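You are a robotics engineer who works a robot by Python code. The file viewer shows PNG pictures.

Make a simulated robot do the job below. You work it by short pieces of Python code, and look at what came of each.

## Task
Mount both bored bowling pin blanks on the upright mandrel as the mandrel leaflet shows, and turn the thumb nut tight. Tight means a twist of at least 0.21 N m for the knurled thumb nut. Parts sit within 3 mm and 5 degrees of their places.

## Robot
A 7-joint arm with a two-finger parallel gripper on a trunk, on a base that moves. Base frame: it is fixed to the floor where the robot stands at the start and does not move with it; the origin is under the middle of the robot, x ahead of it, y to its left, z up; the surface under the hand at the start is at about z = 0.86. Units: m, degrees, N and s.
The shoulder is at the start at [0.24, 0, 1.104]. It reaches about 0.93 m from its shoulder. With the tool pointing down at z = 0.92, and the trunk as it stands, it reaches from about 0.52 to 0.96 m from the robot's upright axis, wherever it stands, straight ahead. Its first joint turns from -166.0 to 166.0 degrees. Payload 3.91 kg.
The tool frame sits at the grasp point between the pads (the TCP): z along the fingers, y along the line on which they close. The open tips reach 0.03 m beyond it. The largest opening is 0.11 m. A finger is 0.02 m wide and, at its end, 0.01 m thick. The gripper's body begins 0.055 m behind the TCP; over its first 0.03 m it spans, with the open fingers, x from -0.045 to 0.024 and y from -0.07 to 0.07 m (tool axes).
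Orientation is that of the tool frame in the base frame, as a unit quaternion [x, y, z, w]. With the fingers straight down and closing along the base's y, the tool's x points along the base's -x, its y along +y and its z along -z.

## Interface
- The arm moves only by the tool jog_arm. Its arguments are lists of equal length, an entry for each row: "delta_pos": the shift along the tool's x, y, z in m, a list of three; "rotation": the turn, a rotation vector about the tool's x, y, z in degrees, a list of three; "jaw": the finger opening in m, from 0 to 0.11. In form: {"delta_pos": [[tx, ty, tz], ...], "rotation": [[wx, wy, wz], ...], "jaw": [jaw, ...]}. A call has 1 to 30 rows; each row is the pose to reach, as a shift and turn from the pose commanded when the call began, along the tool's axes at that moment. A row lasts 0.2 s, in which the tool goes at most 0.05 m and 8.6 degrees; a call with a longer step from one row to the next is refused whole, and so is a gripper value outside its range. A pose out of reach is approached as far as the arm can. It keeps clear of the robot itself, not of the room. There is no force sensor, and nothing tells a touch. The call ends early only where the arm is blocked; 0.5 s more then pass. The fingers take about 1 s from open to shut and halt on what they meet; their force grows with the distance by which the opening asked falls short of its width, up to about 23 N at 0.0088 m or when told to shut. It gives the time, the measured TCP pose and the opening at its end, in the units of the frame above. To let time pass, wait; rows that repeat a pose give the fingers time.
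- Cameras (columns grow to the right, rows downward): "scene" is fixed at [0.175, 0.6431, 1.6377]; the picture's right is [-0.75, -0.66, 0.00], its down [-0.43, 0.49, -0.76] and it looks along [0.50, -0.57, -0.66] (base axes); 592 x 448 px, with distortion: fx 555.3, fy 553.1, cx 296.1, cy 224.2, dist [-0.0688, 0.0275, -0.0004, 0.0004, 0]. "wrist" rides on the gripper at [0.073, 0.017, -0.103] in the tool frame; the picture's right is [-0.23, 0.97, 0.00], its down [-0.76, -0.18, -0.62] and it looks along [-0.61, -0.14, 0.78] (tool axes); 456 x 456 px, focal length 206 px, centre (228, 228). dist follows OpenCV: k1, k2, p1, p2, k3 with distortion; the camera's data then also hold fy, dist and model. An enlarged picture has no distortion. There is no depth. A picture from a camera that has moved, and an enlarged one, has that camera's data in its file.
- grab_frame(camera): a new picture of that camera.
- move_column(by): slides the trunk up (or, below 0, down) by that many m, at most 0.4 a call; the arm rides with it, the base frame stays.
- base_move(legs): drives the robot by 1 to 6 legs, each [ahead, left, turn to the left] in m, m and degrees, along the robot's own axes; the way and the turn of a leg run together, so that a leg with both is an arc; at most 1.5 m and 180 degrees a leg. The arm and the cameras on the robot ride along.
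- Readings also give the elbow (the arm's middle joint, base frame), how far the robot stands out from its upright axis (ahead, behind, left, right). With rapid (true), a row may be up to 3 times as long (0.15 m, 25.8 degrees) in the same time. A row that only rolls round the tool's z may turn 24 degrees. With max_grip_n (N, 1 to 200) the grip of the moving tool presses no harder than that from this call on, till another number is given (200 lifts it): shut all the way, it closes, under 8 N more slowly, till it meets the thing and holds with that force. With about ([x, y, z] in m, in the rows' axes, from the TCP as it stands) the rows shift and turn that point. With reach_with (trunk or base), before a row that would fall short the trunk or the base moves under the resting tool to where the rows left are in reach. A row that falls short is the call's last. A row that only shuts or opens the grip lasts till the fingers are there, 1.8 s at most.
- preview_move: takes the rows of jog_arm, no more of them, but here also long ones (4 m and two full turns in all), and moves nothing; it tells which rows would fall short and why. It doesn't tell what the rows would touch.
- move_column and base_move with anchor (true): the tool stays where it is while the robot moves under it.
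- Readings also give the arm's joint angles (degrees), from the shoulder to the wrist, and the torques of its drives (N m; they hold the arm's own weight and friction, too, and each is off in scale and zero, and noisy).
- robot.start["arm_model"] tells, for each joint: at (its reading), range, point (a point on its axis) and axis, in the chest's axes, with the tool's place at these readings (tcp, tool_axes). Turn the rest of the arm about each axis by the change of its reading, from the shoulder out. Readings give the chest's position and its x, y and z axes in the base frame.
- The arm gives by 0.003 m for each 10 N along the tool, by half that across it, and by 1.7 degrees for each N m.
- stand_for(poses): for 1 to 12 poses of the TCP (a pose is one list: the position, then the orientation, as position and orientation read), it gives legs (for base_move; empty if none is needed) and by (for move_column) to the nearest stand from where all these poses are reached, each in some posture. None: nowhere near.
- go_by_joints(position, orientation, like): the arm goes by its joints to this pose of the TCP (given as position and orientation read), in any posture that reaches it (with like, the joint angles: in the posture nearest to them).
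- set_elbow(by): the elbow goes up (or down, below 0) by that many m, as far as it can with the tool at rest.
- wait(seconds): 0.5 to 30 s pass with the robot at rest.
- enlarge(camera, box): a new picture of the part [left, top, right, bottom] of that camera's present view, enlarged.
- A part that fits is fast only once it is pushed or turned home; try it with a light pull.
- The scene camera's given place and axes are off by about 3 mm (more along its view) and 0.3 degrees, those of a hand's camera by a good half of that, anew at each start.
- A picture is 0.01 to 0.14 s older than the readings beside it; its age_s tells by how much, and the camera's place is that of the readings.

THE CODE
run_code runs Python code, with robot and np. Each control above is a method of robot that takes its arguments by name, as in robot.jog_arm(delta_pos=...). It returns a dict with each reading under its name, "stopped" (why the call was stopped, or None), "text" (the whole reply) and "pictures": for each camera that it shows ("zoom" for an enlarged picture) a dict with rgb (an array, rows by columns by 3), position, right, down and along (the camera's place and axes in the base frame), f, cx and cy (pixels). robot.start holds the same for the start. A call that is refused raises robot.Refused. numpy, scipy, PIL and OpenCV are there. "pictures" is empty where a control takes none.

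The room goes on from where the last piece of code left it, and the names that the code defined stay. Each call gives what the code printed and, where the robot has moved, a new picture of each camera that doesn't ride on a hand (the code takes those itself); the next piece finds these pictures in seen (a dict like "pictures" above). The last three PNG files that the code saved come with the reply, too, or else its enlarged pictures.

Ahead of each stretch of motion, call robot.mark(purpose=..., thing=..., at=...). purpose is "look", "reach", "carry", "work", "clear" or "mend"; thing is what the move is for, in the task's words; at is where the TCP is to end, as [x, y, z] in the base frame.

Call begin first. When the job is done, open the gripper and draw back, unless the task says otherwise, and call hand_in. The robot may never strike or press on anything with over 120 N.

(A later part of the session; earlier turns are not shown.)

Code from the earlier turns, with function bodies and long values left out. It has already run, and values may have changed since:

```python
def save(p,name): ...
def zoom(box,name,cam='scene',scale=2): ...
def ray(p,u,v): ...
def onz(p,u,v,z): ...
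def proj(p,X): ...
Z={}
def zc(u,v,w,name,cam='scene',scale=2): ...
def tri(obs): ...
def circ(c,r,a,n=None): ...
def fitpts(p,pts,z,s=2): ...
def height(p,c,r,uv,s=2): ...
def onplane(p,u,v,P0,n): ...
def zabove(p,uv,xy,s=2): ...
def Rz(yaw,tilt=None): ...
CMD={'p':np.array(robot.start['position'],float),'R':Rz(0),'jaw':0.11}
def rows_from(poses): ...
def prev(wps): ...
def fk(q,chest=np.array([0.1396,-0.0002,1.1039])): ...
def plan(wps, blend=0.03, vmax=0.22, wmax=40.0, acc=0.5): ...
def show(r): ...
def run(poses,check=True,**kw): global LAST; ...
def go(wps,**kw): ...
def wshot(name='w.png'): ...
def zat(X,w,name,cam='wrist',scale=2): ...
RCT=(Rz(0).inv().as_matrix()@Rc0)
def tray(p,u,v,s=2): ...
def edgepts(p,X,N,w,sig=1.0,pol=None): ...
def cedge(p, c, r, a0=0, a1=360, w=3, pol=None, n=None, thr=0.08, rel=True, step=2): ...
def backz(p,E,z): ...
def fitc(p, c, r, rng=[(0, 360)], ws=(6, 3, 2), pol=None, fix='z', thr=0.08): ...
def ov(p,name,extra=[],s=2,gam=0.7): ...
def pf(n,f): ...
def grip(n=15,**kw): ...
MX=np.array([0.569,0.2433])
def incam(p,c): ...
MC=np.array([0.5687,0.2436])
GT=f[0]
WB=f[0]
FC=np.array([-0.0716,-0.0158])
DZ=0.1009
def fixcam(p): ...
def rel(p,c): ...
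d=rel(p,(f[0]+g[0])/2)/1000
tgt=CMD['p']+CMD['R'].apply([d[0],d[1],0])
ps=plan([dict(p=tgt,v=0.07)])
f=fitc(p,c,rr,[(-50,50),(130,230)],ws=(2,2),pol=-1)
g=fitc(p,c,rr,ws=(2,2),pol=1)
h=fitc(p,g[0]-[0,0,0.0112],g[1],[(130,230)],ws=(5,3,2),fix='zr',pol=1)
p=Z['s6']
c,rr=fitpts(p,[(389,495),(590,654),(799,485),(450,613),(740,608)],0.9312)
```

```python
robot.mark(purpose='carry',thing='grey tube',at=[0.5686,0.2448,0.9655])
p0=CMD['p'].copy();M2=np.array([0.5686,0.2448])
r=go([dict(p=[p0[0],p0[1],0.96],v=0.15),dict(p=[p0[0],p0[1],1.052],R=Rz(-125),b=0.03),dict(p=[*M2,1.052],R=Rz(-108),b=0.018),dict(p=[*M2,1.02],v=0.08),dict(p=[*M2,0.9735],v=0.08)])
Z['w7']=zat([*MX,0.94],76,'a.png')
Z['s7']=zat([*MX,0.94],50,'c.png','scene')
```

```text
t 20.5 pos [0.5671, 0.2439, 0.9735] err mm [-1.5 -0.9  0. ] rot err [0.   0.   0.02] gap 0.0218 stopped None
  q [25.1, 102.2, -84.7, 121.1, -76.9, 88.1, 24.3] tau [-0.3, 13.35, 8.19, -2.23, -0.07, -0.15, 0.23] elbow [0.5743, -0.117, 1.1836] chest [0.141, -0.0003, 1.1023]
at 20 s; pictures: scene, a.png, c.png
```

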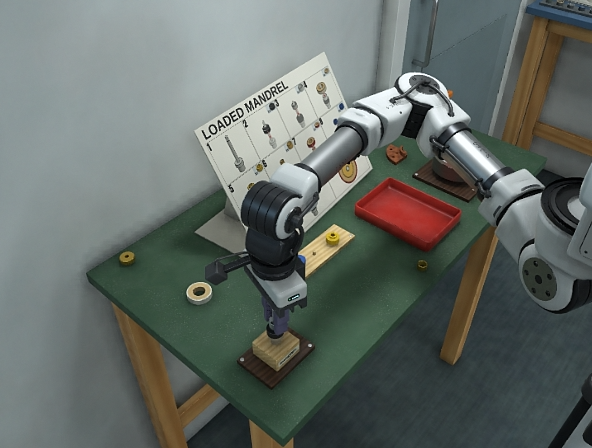

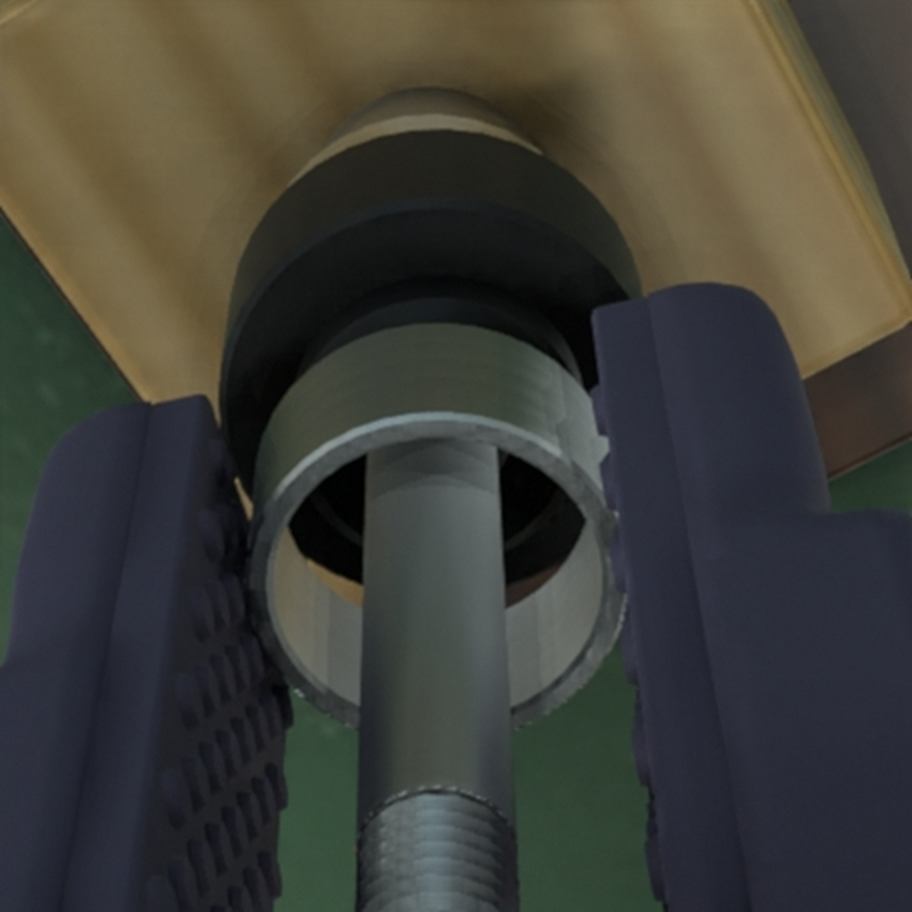

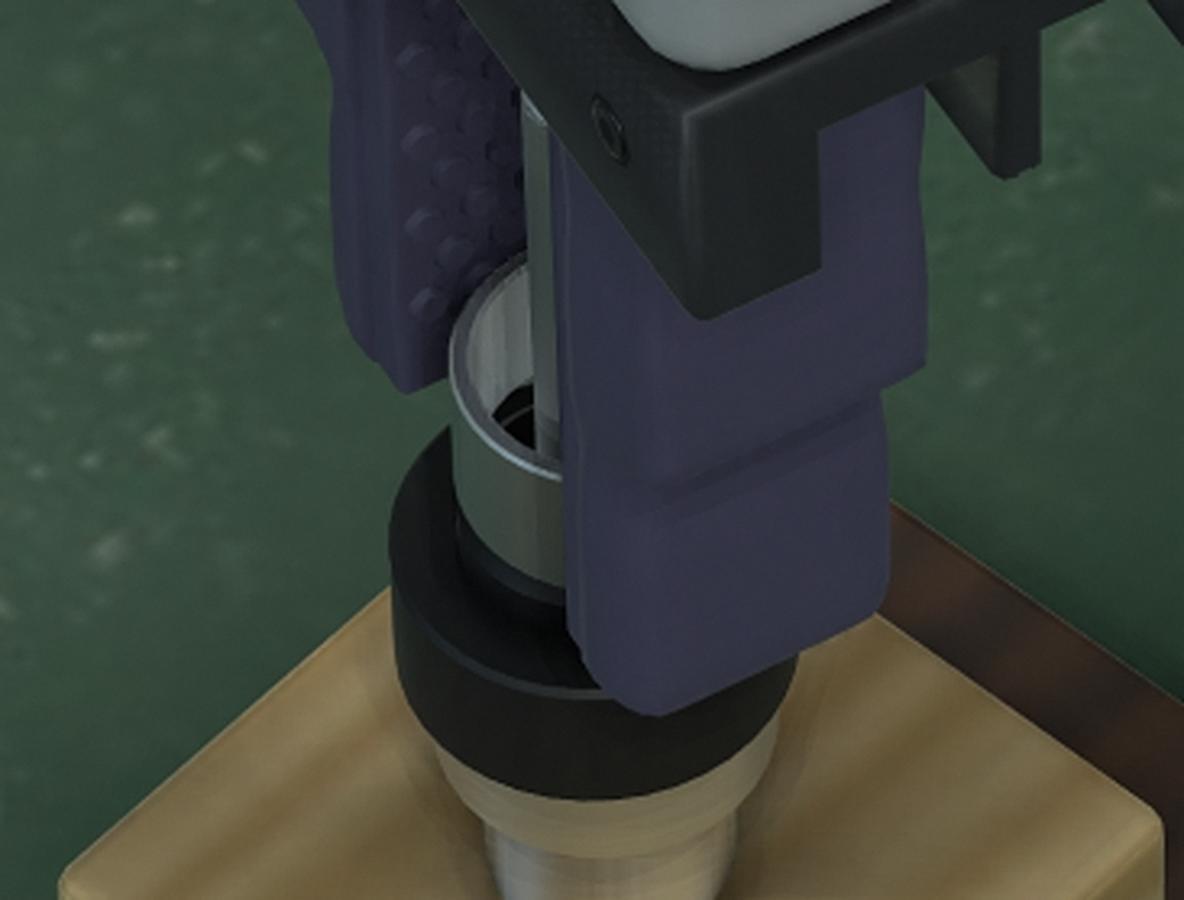

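```python
p=Z['s7']
c,rr=fitpts(p,[(449,355),(480,283),(520,252),(480,435),(560,483)],0.9505);print(c,rr)
f=fitc(p,c,0.0111,[(-150,-15)],ws=(3,2),fix='zr',pol=-1);pf('s tube top',f)
f=fitc(p,f[0]-[0,0,0.0112],0.0111,[(-75,-15)],ws=(4,2),fix='zr',pol=-1);pf('s tube bot',f)
g=fitc(p,[0.5693,0.24335,0.9207],0.014,[(-80,70)],ws=(3,2),fix='zr',pol=1);pf('s black bot',g)
ov(p,'c.png')
p=fixcam(Z['w7'])
c0=p['position']+CMD['R'].apply([-0.0731,-0.016,0.1242])
f=fitc(p,c0,0.01118,[(-50,50)],ws=(3,2),pol=-1,fix='zr');pf('w tube top',f);print(rel(p,f[0]))
f=fitc(p,c0-[0,0,0.0112],0.01118,[(-60,50)],ws=(3,2),pol=-1,fix='zr');pf('w tube bot',f);print(rel(p,f[0]))
c,rr=fitpts(p,[(235,280),(290,188),(440,129),(560,165),(638,280)],0.9200)
g=fitc(p,c,rr,[(-65,65)],ws=(3,2),pol=1,fix='z');pf('w black bot',g);print(rel(p,g[0]))
g=fitc(p,g[0],0.014,[(-65,65)],ws=(3,2),pol=1,fix='r');pf('w black bot',g);print(rel(p,g[0]))
ov(p,'a.png')
print(Z['w7']['position']-p['position'],Z['w4']['position']-fixcam(Z['w4'])['position'])
```

```text
[0.56780878 0.24203634 0.9505    ] 0.011311355645990324
s tube top [567.97 242.26 950.5 ] D 22.2 res 0.02 66
s tube bot [567.99 242.31 939.3 ] D 22.2 res 0.01 29
s black bot [569.28 243.51 920.7 ] D 28.0 res 0.019 75
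w tube top [567.94 243.43 950.2 ] D 22.36 res 0.014 46
[-1.51 -0.21 23.3 ]
w tube bot [567.95 243.47 939.  ] D 22.36 res 0.019 54
[-1.47 -0.2  34.5 ]
w black bot [568.84 244.68 920.  ] D 28.01 res 0.019 65
[-4.00e-02  2.70e-01  5.35e+01]
w black bot [568.85 244.69 920.04] D 28.0 res 0.017 65
[-2.000e-02  2.700e-01  5.346e+01]
[-0.00105231 -0.00091318  0.0024    ] [0.00074769 0.00158682 0.0021    ]
at 20 s; pictures: c.png, a.png
```

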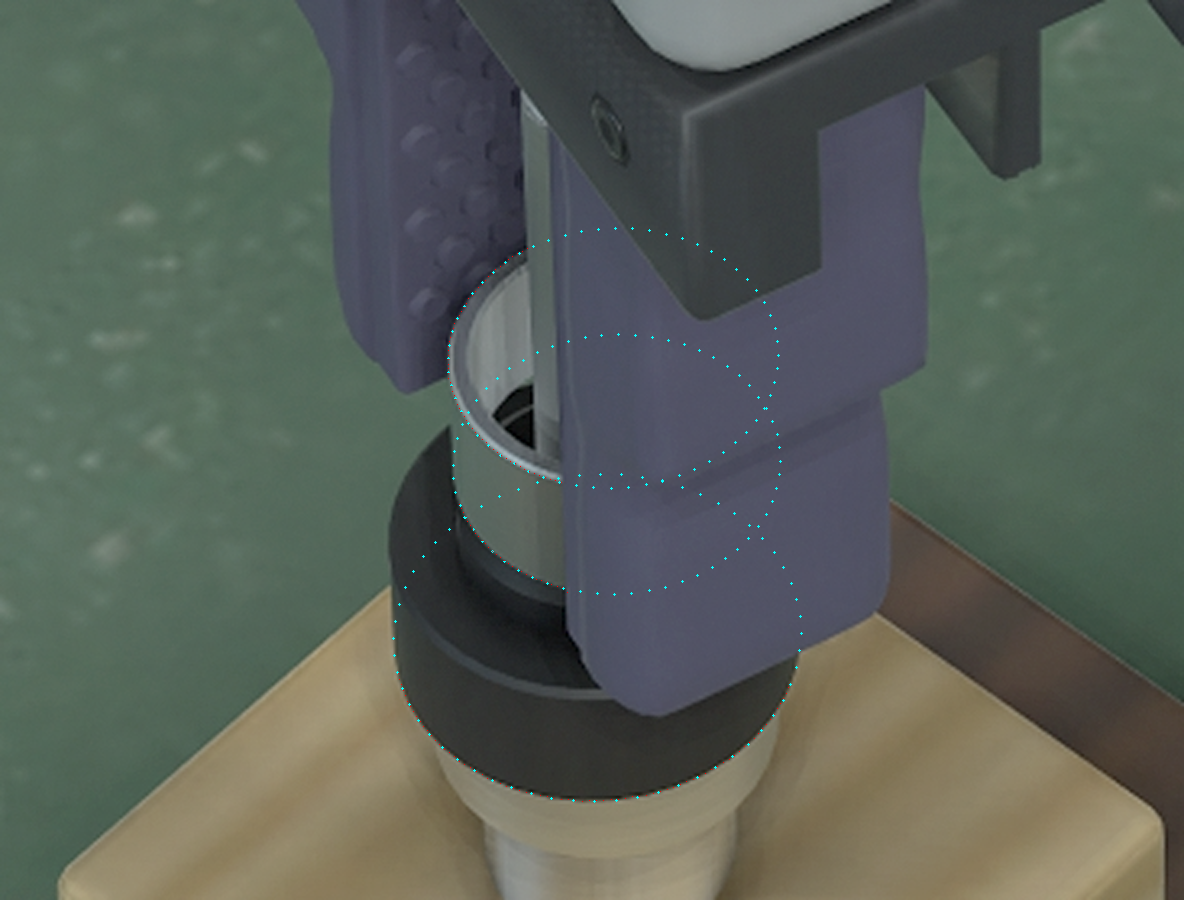

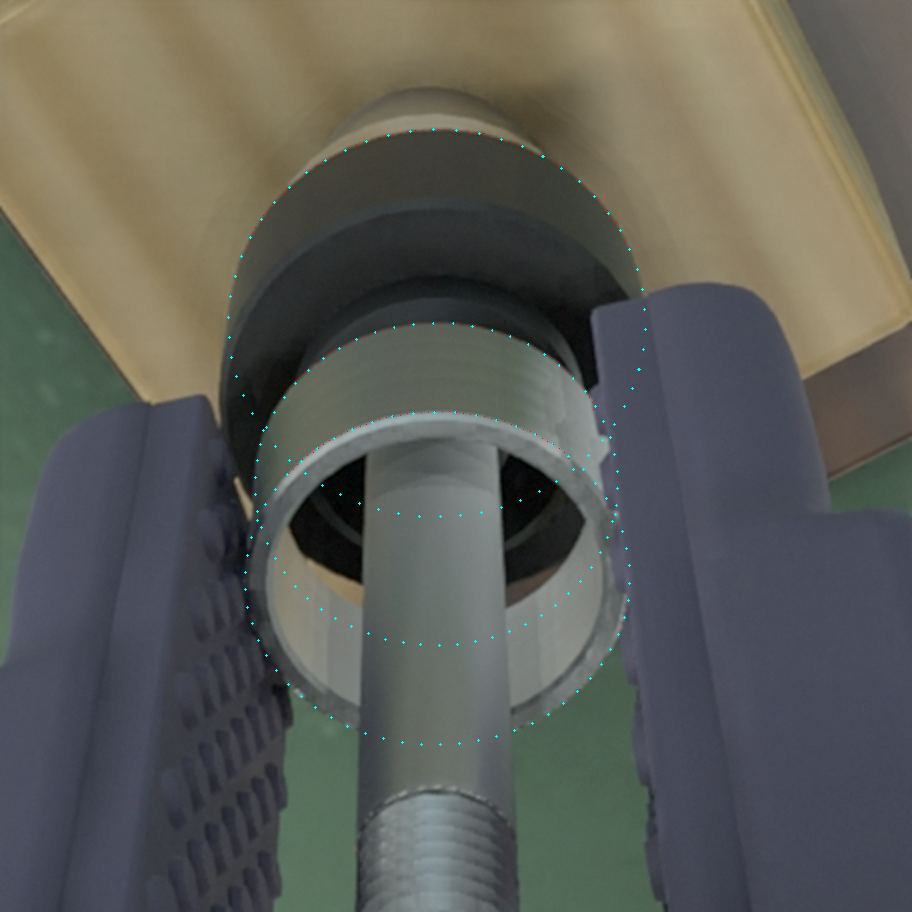

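```python
M2=M2+[0.0011,0.00125]
r=go([dict(p=[*M2,0.973],v=0.01,b=0.0005),dict(p=[*M2,0.9665],v=0.012)])
Z['w8']=zat([*MX,0.94],76,'a.png')
Z['s8']=zat([*MX,0.94],50,'c.png','scene')
p=Z['s8']
f=fitc(p,[0.5693,0.2435,0.9435],0.0111,[(-150,-15)],ws=(6,3,2),fix='zr',pol=-1);pf('s tube top',f)
print(Z['w8']['position']-fixcam(Z['w8'])['position'])
```

```text
t 21.6 pos [0.5689, 0.2456, 0.9672] err mm [-0.8 -0.4  0.7] rot err [-0.09 -0.07  0.02] gap 0.0218 stopped None
  q [24.8, 101.8, -85.6, 121.0, -77.6, 87.7, 24.3] tau [-0.44, 13.48, 7.62, -1.88, 0.08, -0.06, 0.22] elbow [0.5698, -0.1152, 1.1778] chest [0.1411, -0.0003, 1.1023]
s tube top [569.36 243.13 943.5 ] D 22.2 res 0.019 64
[-0.00035231  0.00073682  0.0022    ]
at 22 s; pictures: scene, a.png, c.png
```

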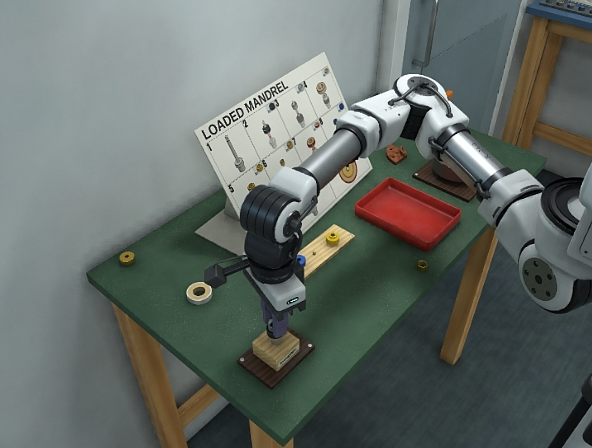

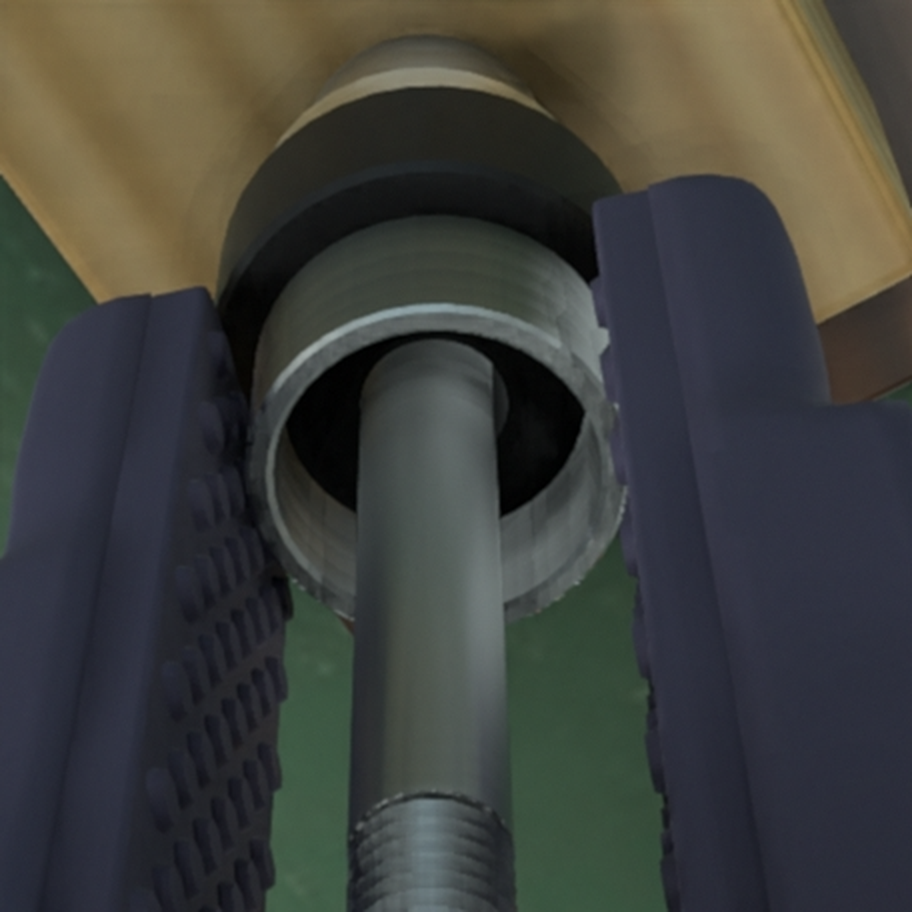

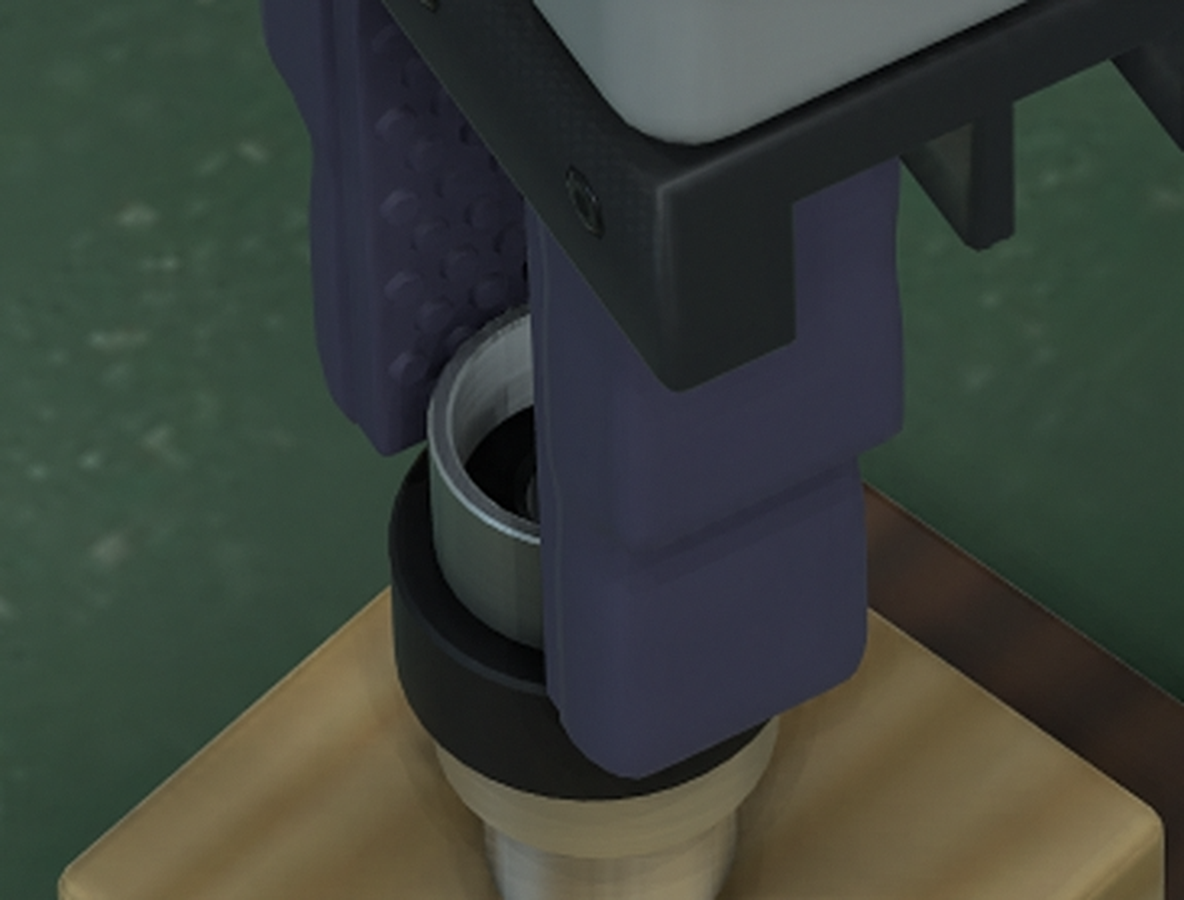

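```python
robot.mark(purpose='clear',thing='grey tube',at=[*M2,1.04])
run([(CMD['p'].copy(),CMD['R'],0.032)],check=False)
robot.mark(purpose='reach',thing='white bowling pin blank',at=[0.769,0.2395,0.891])
r=go([dict(p=[*M2,1.052],v=0.15,b=0.02,jaw=0.04),dict(p=[0.68,0.242,1.04],b=0.04,jaw=0.055),dict(p=[0.769,0.2395,0.97],b=0.025,jaw=0.062),dict(p=[0.769,0.2395,0.922])])
Z['w9']=zat(WB,100,'a.png')
Z['s9']=zat([*MX,0.94],50,'c.png','scene')
```

```text
t 22.3 pos [0.5689, 0.2456, 0.9672] err mm [-0.8 -0.4  0.7] rot err [-0.09 -0.07  0.02] gap 0.0314 stopped None
  q [24.8, 101.8, -85.6, 121.0, -77.6, 87.7, 24.3] tau [0.24, 13.48, 8.1, -2.13, 0.0, -0.12, 0.22] elbow [0.5698, -0.1152, 1.1778] chest [0.1411, -0.0003, 1.1022]
t 25.1 pos [0.7681, 0.2395, 0.922] err mm [-0.9  0.   0. ] rot err [0.12 0.23 0.02] gap 0.062 stopped None
  q [17.9, 95.7, -92.6, 84.4, -83.8, 88.0, -5.7] tau [0.24, 18.63, 8.6, -0.88, 0.0, -0.14, 0.26] elbow [0.5927, -0.0751, 1.1371] chest [0.1411, -0.0003, 1.1022]
at 25 s; pictures: scene, a.png, c.png
```

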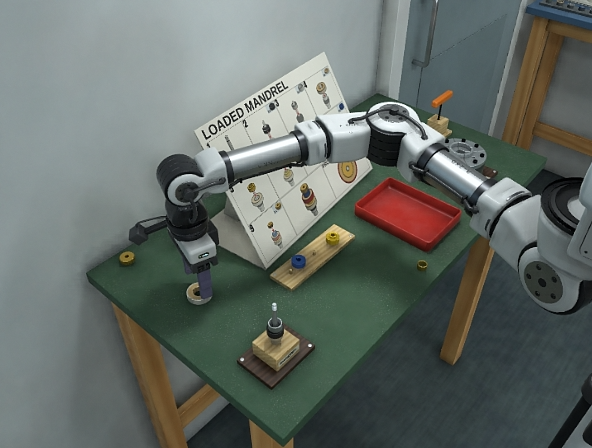

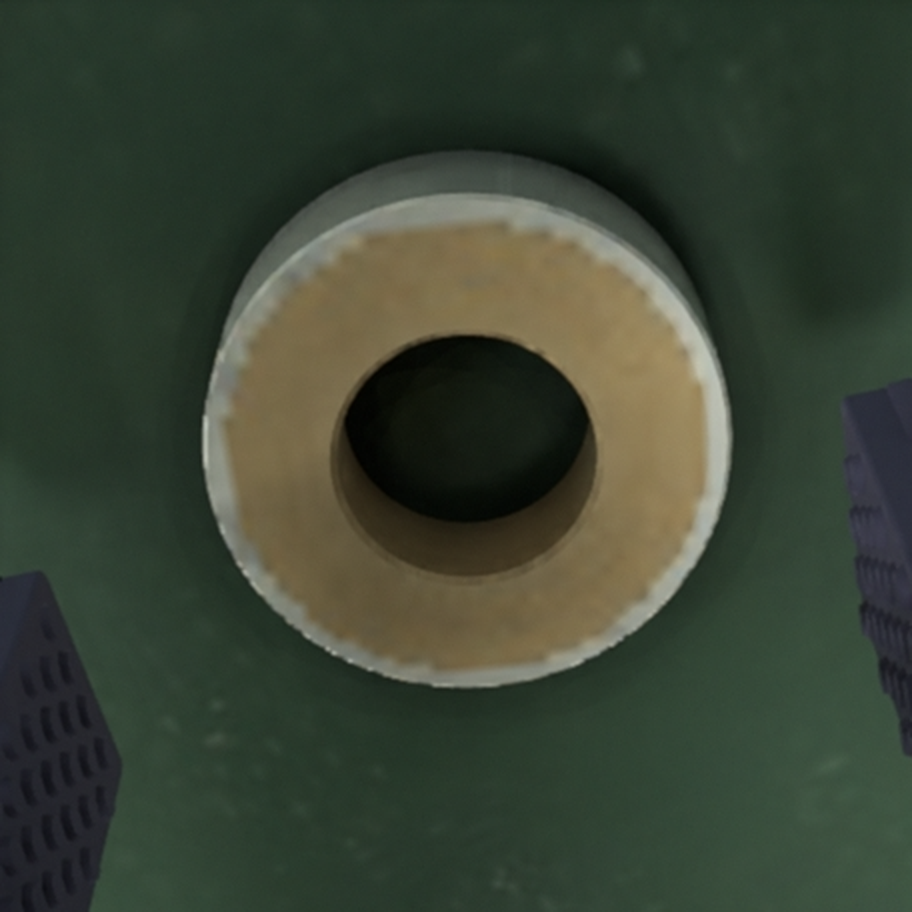

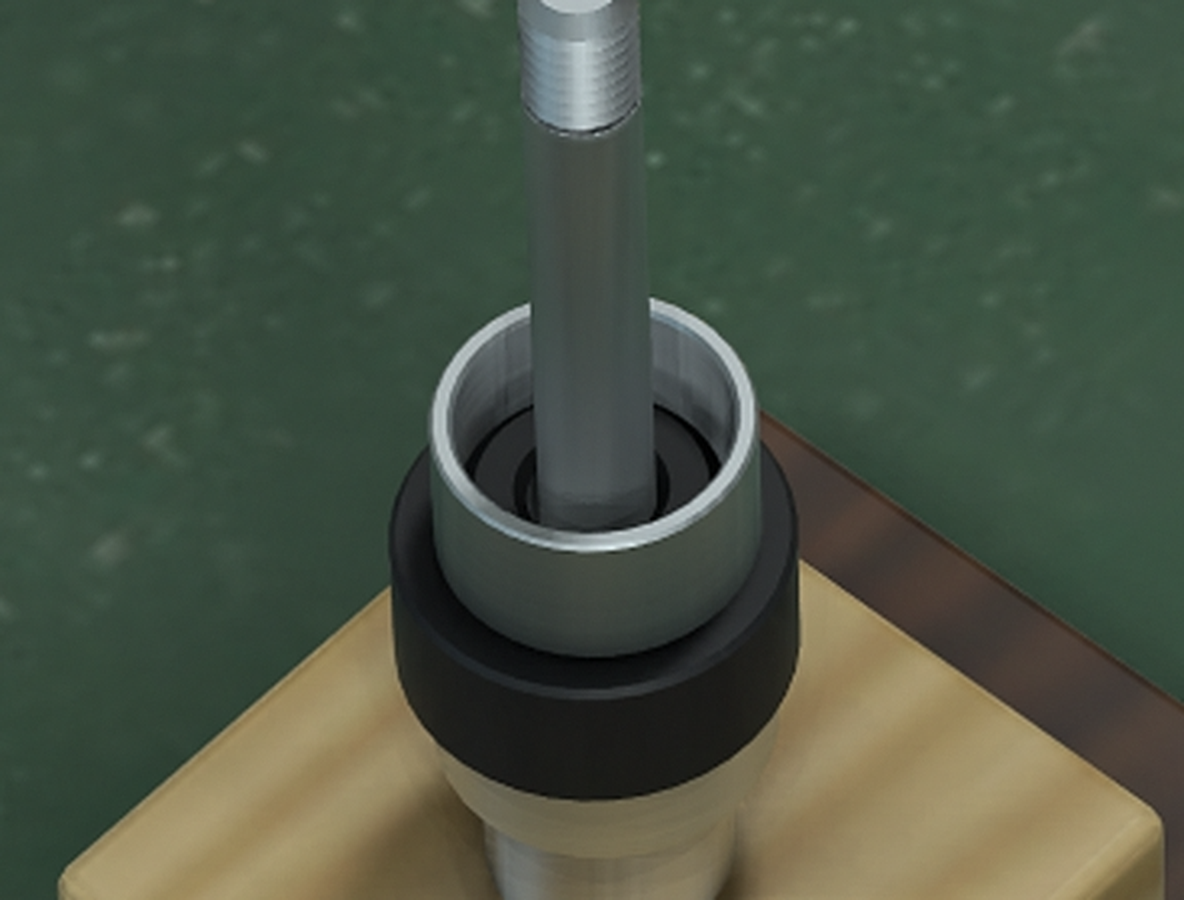

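```python
p=Z['s9']
f=fitc(p,[0.5693,0.2434,0.9432],0.0111,[(-150,150)],ws=(4,2,2),fix='z',pol=-1);pf('s tube top',f);TUBE_S=f[0]
p=fixcam(Z['w9'])
c,rr=fitpts(p,[(202,440),(467,193),(732,440),(467,688)],0.8693);f=fitc(p,c,rr,ws=(2,2),pol=-1);pf('outer',f);print(rel(p,f[0]))
f=fitc(p,f[0],0.0233,ws=(3,2),pol=-1,fix='r');pf('outer',f);print(rel(p,f[0]))
d=rel(p,f[0])/1000
assert np.hypot(d[0],d[1])<0.004 and abs(d[2]-0.0527)<0.003
tgt=CMD['p']+CMD['R'].apply([d[0],d[1],d[2]-0.0225])
ps=plan([dict(p=tgt,v=0.07)]);ps.append((tgt,CMD['R'],0.0))
r=run(ps,max_grip_n=15)
Z['w10']=zat(WB,100,'a.png')
p=fixcam(Z['w10'])
f=fitc(p,CMD['p']-[0,0,0.0225],0.0233,[(-55,55),(125,235)],ws=(8,4,2),pol=-1,fix='r');pf('outer',f);print(rel(p,f[0]))
g=fitc(p,f[0],0.01153,ws=(3,2),pol=1,fix='z');pf('inner',g);print(rel(p,g[0]))
h=fitc(p,f[0]-[0,0,0.0112],0.0233,[(-50,50)],ws=(4,2),pol=-1,fix='zr');pf('bot',h);print(rel(p,h[0]))
ov(p,'a.png')
```

```text
s tube top [569.41 242.94 943.2 ] D 22.22 res 0.038 131
outer [770.45 240.2  869.3 ] D 46.32 res 0.02 175
[ 1.11  1.17 52.7 ]
outer [770.24 239.82 868.38] D 46.6 res 0.023 175
[ 0.69  1.08 53.62]
t 27.4 pos [0.7693, 0.2401, 0.8905] err mm [-0.9  0.3 -0.4] rot err [0.05 0.32 0.02] gap 0.0459 stopped None
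  q [17.6, 93.4, -94.8, 84.1, -85.9, 85.7, -5.8] tau [-0.01, 18.88, 8.73, -0.92, 0.04, -0.1, 0.19] elbow [0.5936, -0.077, 1.1199] chest [0.1411, -0.0003, 1.1022]
outer [770.06 239.79 868.78] D 46.6 res 0.019 108
[-0.09 -0.16 22.1 ]
inner [770.13 239.88 868.78] D 22.87 res 0.015 180
[ 2.00e-02 -1.20e-01  2.21e+01]
bot [770.08 239.79 857.58] D 46.6 res 0.018 50
[-0.08 -0.14 33.3 ]
at 27 s; pictures: scene, a.png
```

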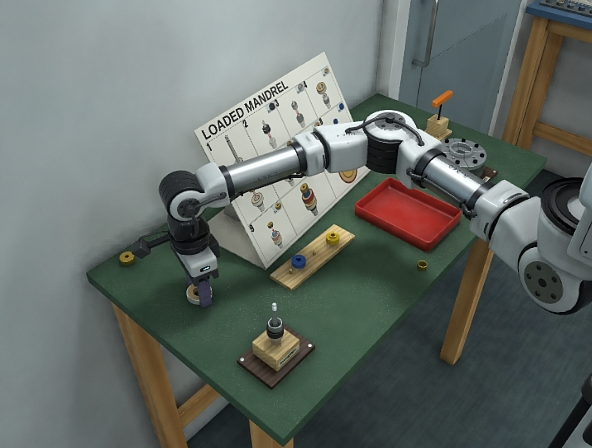

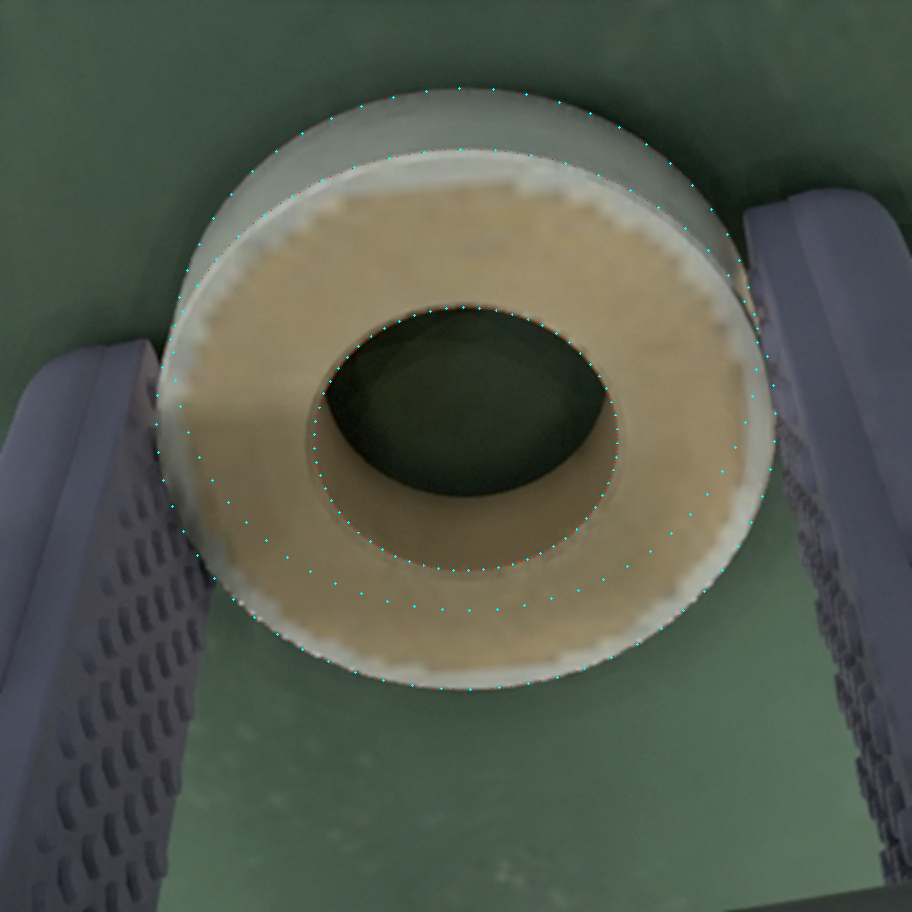

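```python
robot.mark(purpose='carry',thing='white bowling pin blank',at=[0.5692,0.2446,0.9655])
p0=CMD['p'].copy();M3=np.array([0.5692,0.2445])
r=go([dict(p=[p0[0],p0[1],0.97],v=0.15,b=0.04),dict(p=[0.66,0.243,1.052],b=0.04),dict(p=[*M3,1.052],b=0.018),dict(p=[*M3,1.02],v=0.08),dict(p=[*M3,0.9795],v=0.08)])
Z['w11']=zat([*MX,0.945],100,'a.png')
Z['s11']=zat([*MX,0.94],60,'c.png','scene')
```

```text
t 30.6 pos [0.5691, 0.2461, 0.98] err mm [-0.1  1.6  0.5] rot err [0.03 0.16 0.02] gap 0.0459 stopped None
  q [24.9, 102.5, -84.2, 120.6, -76.3, 88.5, 24.1] tau [-0.06, 13.36, 8.02, -1.94, -0.03, -0.17, 0.18] elbow [0.5746, -0.1189, 1.1864] chest [0.1407, -0.0001, 1.1053]
at 31 s; pictures: scene, a.png, c.png
```

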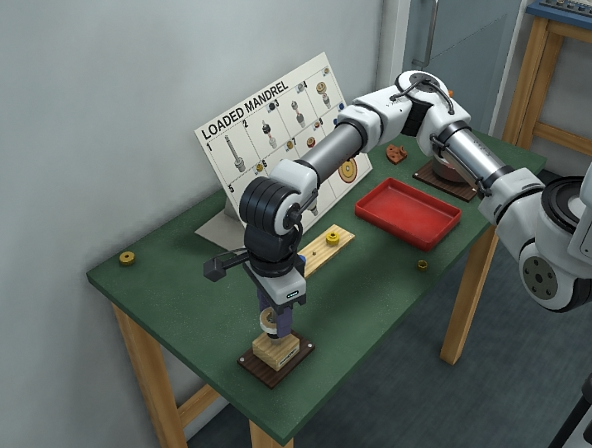

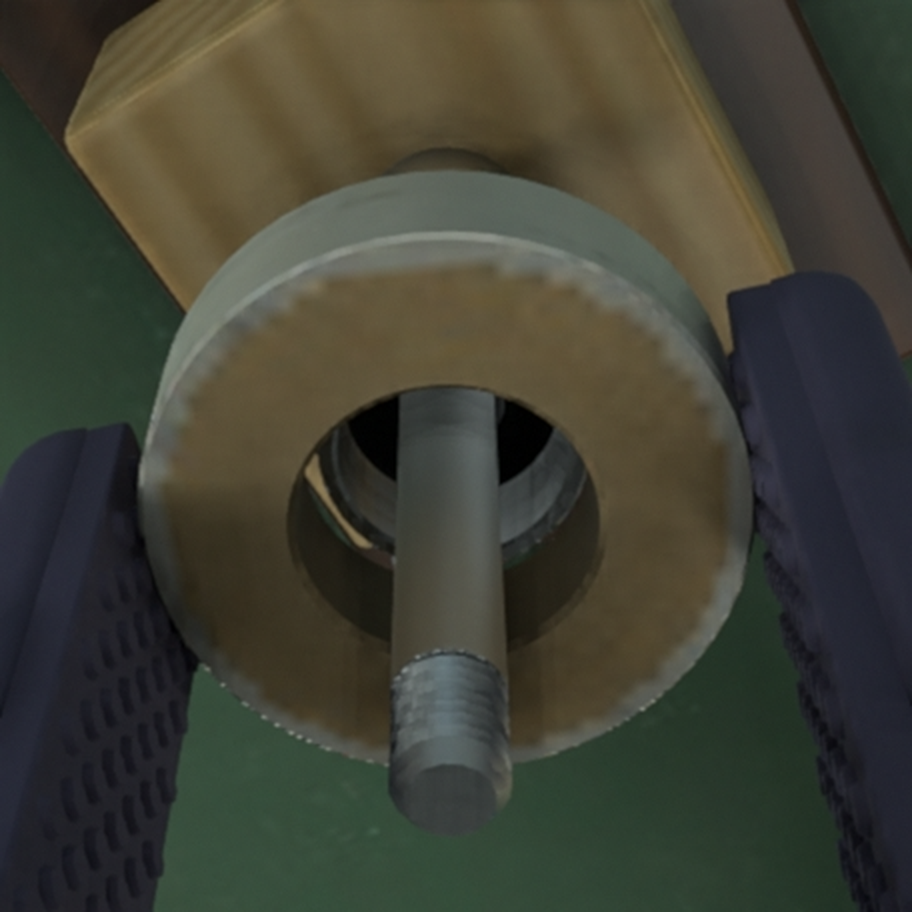

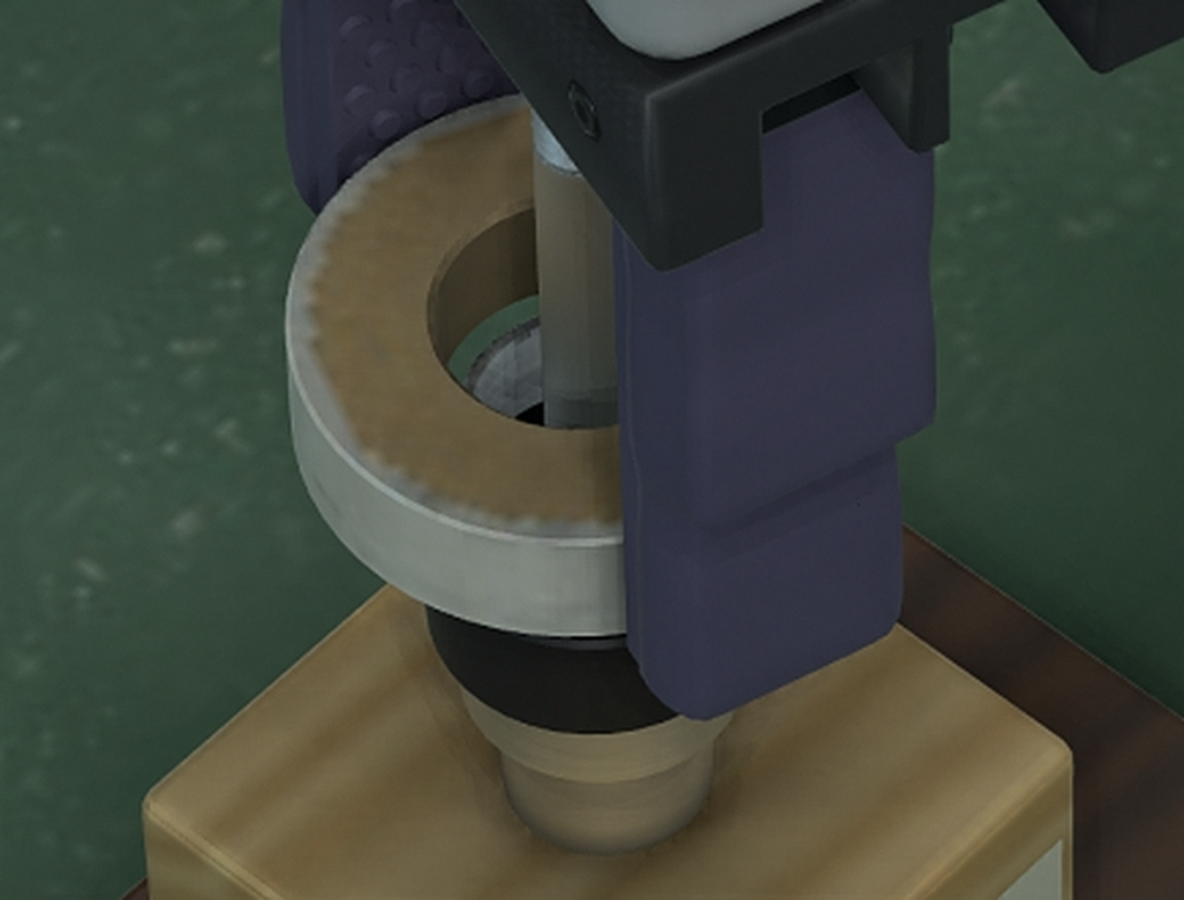

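```python
p=Z['s11']
c,rr=fitpts(p,[(286,325),(345,190),(500,97),(400,500),(600,545)],0.9577);print(c,rr)
f=fitc(p,c,0.0233,[(-165,8)],ws=(3,2),fix='z',pol=-1);pf('s blank top',f)
g=fitc(p,f[0],0.01153,[(-160,15)],ws=(3,2),fix='z',pol=1);pf('s blank bore',g);SB=(f[0]+g[0])/2
ov(p,'c.png')
Z['w11b']=zat([*MX,0.965],60,'a.png')
p=fixcam(Z['w11b'])
c0=CMD['p']+CMD['R'].apply([0,-0.00014,0.0221])
f=fitc(p,c0,0.01144,[(-140,140)],ws=(3,2),pol=1,fix='zr');pf('w bore',f);print(rel(p,f[0]))
ov(p,'b.png')
```

```text
[0.56896153 0.24424621 0.9577    ] 0.02328871948777993
s blank top [569.16 244.48 957.7 ] D 46.47 res 0.029 85
s blank bore [569.08 244.88 957.7 ] D 22.97 res 0.059 79
w bore [569.12 244.58 957.4 ] D 22.88 res 0.035 108
[ 0.06 -0.1  22.1 ]
at 31 s; pictures: c.png, a.png, b.png
```

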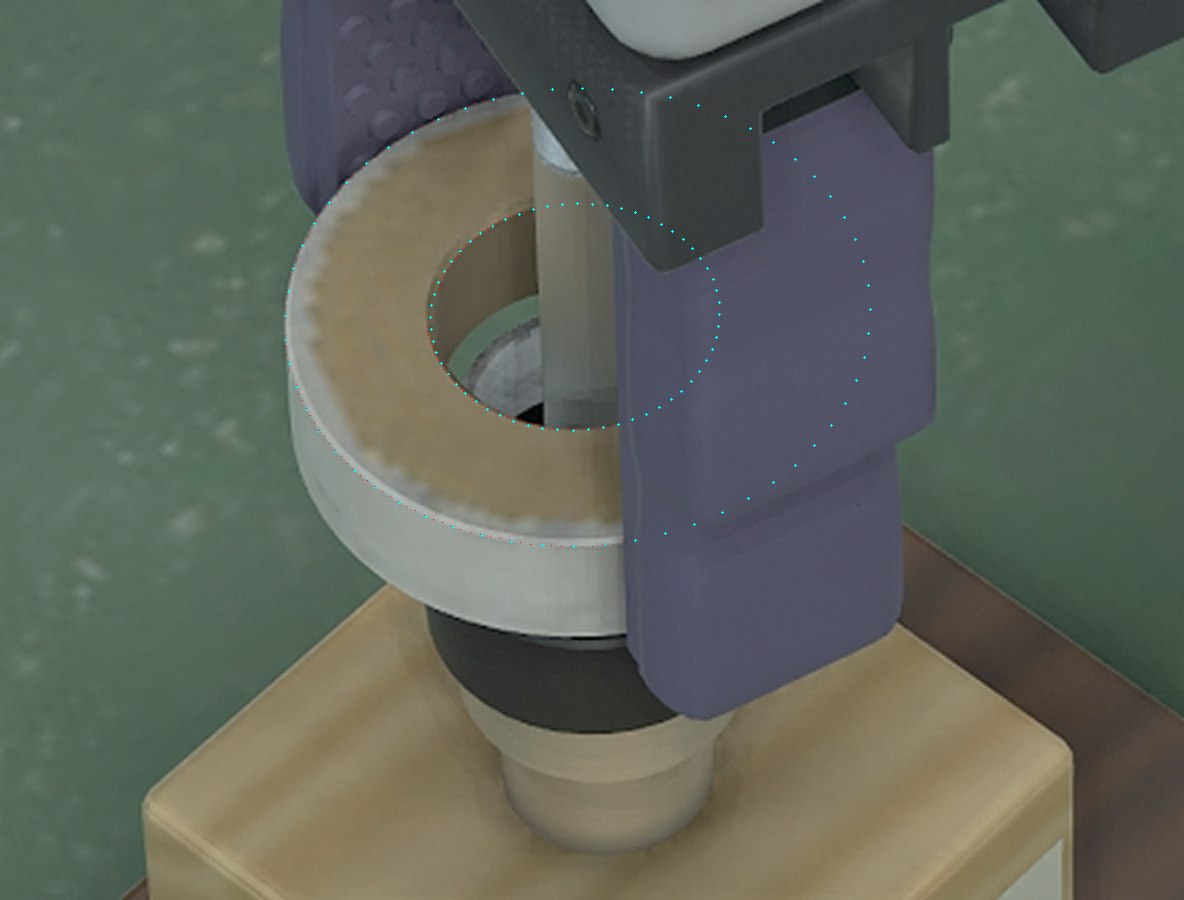

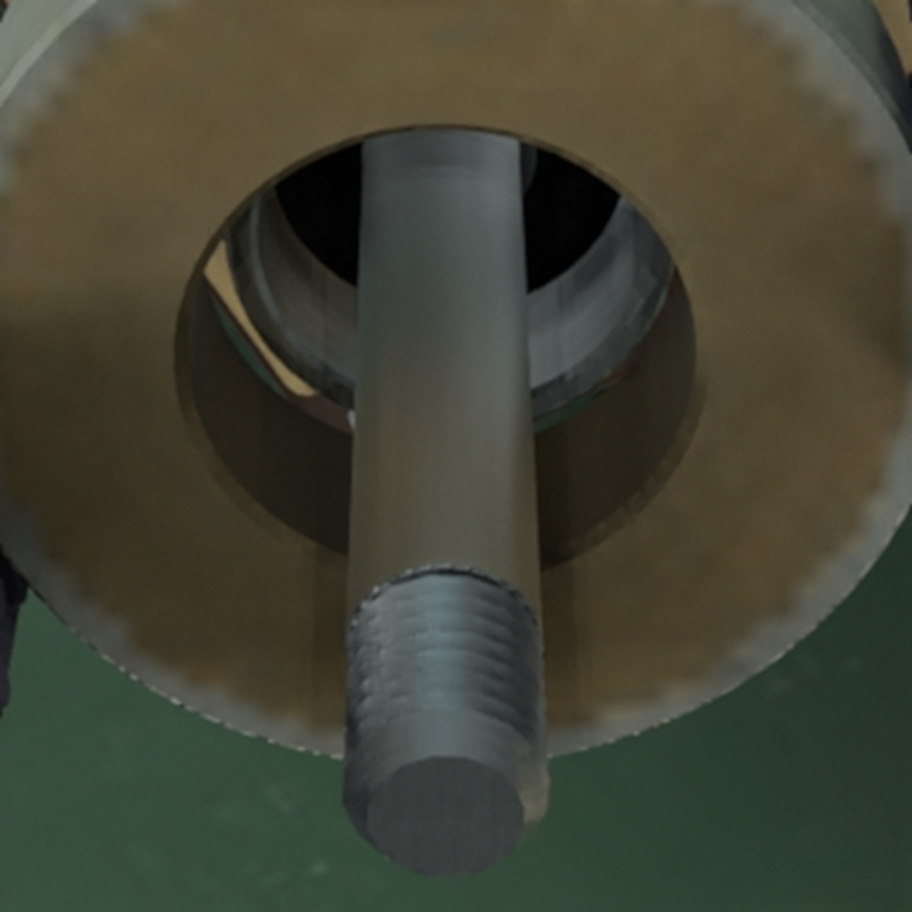

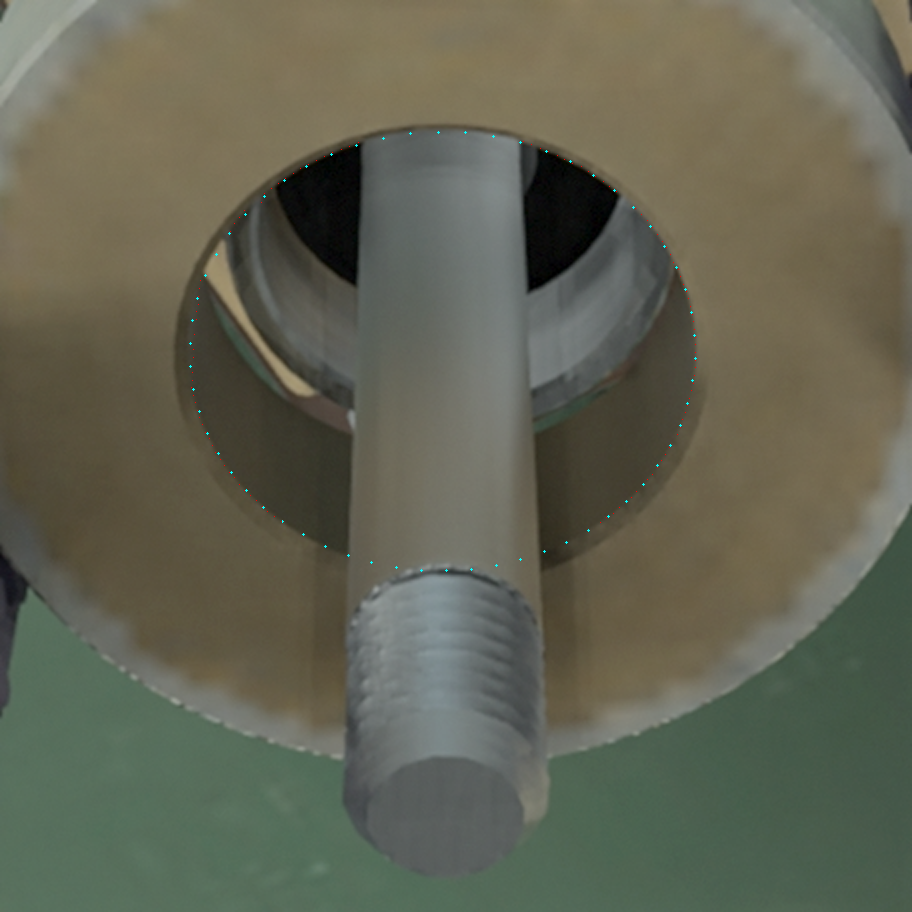

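```python
def latdir(p,c):
    d=np.array(c[:2])-p['position'][:2];d/=np.linalg.norm(d);return np.array([-d[1],d[0]])
def combine(ps,ds,pw,dw):
    A=np.array([latdir(ps,[*MX,0]),latdir(pw,[*MX,0])]);return np.linalg.solve(A,[A[0]@ds[:2],A[1]@dw[:2]])
c,rr=fitpts(p,[(228,245),(248,315),(290,372),(345,405),(540,415),(600,387),(650,325),(672,270)],0.9426);print(c,rr*2,rel(p,c))
t=fitc(p,c,0.01113,[(-150,-100),(105,150)],ws=(3,2),fix='zr');pf('w tube',t);print(rel(p,t[0]))
ct,rr=fitpts(p,[(367,818),(446,756),(525,818),(446,877)],0.9888);print('tip',rel(p,ct),rr*2)
t2=fitc(p,t[0]-[0,0,0.0065],0.0095,[(-150,-115),(115,150)],ws=(10,4,2),fix='z',pol=1);pf('w tube in',t2);print(rel(p,t2[0]))
ov(p,'b.png')
print((TUBE_S-SB)*1000,(t[0]-f[0])*1000,combine(Z['s11'],TUBE_S-SB,p,t[0]-f[0])*1000)
```

```text
[0.56864368 0.24266974 0.9426    ] 0.022177115709513914 [-1.91  0.04 36.9 ]
w tube [568.67 242.73 942.6 ] D 22.26 res 0.024 48
[-1.85  0.04 36.9 ]
tip [-1.   -0.35 -9.3 ] 0.005915619472389864
w tube in [567.84 242.35 936.1 ] D 19.11 res 0.063 24
[-2.47 -0.63 43.4 ]
[  0.28558108  -1.7368773  -14.5       ] [ -0.45427327  -1.85841207 -14.8       ] [-0.13582947 -1.30926324]
at 31 s; pictures: b.png
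```

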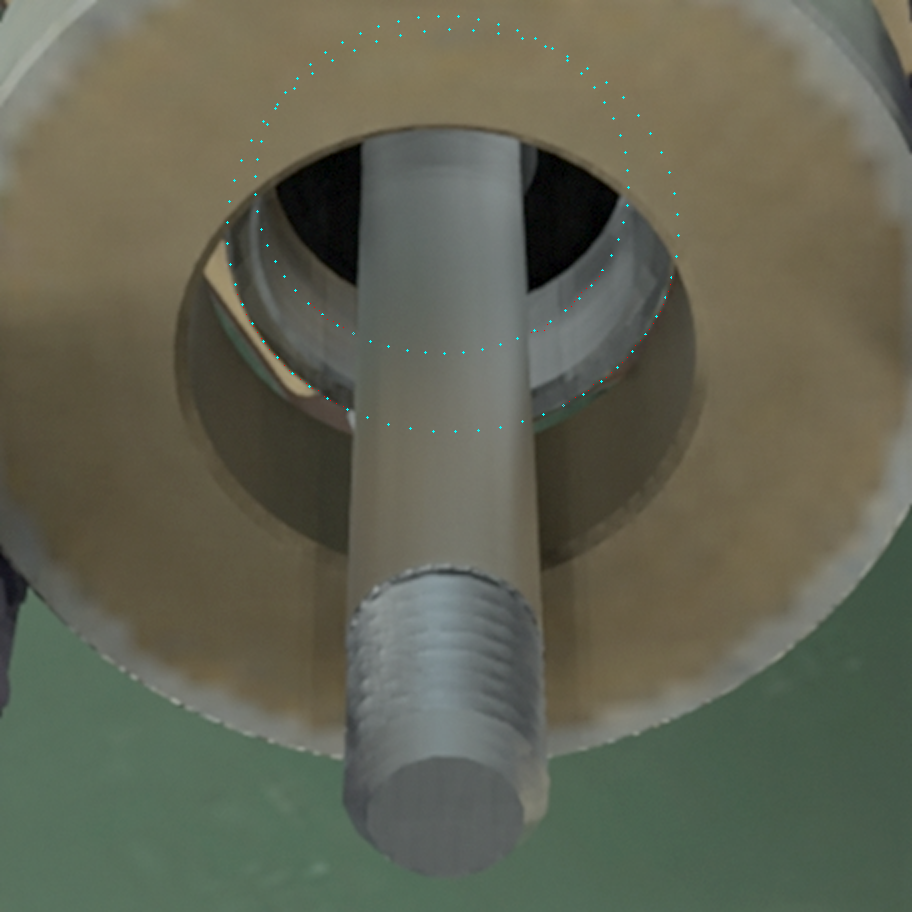

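```python
M3=M3+[-0.0002,-0.0014]
r=go([dict(p=[*M3,0.9778],v=0.01)])
Z['s12']=zat([*MX,0.94],60,'c.png','scene');p=Z['s12']
f=fitc(p,[0.569,0.2431,0.956],0.02324,[(-165,8)],ws=(5,3,2),fix='z',pol=-1);pf('s blank top',f);SB=f[0]
Z['w12']=zat([*MX,0.965],60,'a.png');p=fixcam(Z['w12'])
t=fitc(p,CMD['p']+CMD['R'].apply([-0.0005,-0.0001,0.0352]),0.01113,[(-150,-100),(105,150)],ws=(5,3,2),fix='zr');pf('w tube',t);print(rel(p,t[0]))
dw=t[0]-(CMD['p']+CMD['R'].apply([0.00006,-0.0001,0.0221]))
e=combine(Z['s12'],TUBE_S-SB,p,dw);print('left',e*1000)
ov(p,'a.png')
if np.linalg.norm(e)<0.0006:
    M3=M3+e*0.7
    r=go([dict(p=[*M3,0.9745],v=0.008),dict(p=[*M3,0.965],v=0.02)])
    Z['w13']=zat([*MX,0.945],100,'b.png')
    Z['s13']=zat([*MX,0.94],60,'c.png','scene')
```

```text
t 31.0 pos [0.5685, 0.2439, 0.9783] err mm [-0.5  0.8  0.5] rot err [0.03 0.16 0.02] gap 0.0459 stopped None
  q [25.2, 102.4, -84.3, 120.8, -76.4, 88.4, 24.1] tau [0.33, 13.3, 8.07, -2.11, -0.01, -0.18, 0.17] elbow [0.5723, -0.1171, 1.1858] chest [0.1407, -0.0001, 1.1053]
s blank top [569.45 242.64 956.  ] D 46.54 res 0.026 86
w tube [568.79 243.08 942.6 ] D 22.26 res 0.02 46
[-0.08 -0.19 35.2 ]
left [0.05530379 0.2076488 ]
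t 32.2 pos [0.5669, 0.2447, 0.966] err mm [-2.1  1.5  1. ] rot err [0.03 0.16 0.02] gap 0.0458 stopped None
  q [25.2, 101.6, -85.8, 121.4, -77.9, 87.4, 24.3] tau [0.43, 12.59, 6.73, -1.38, 0.02, -0.22, 0.29] elbow [0.5737, -0.1173, 1.1781] chest [0.1407, -0.0001, 1.1053]
at 32 s; pictures: scene, a.png, b.png, c.png
```

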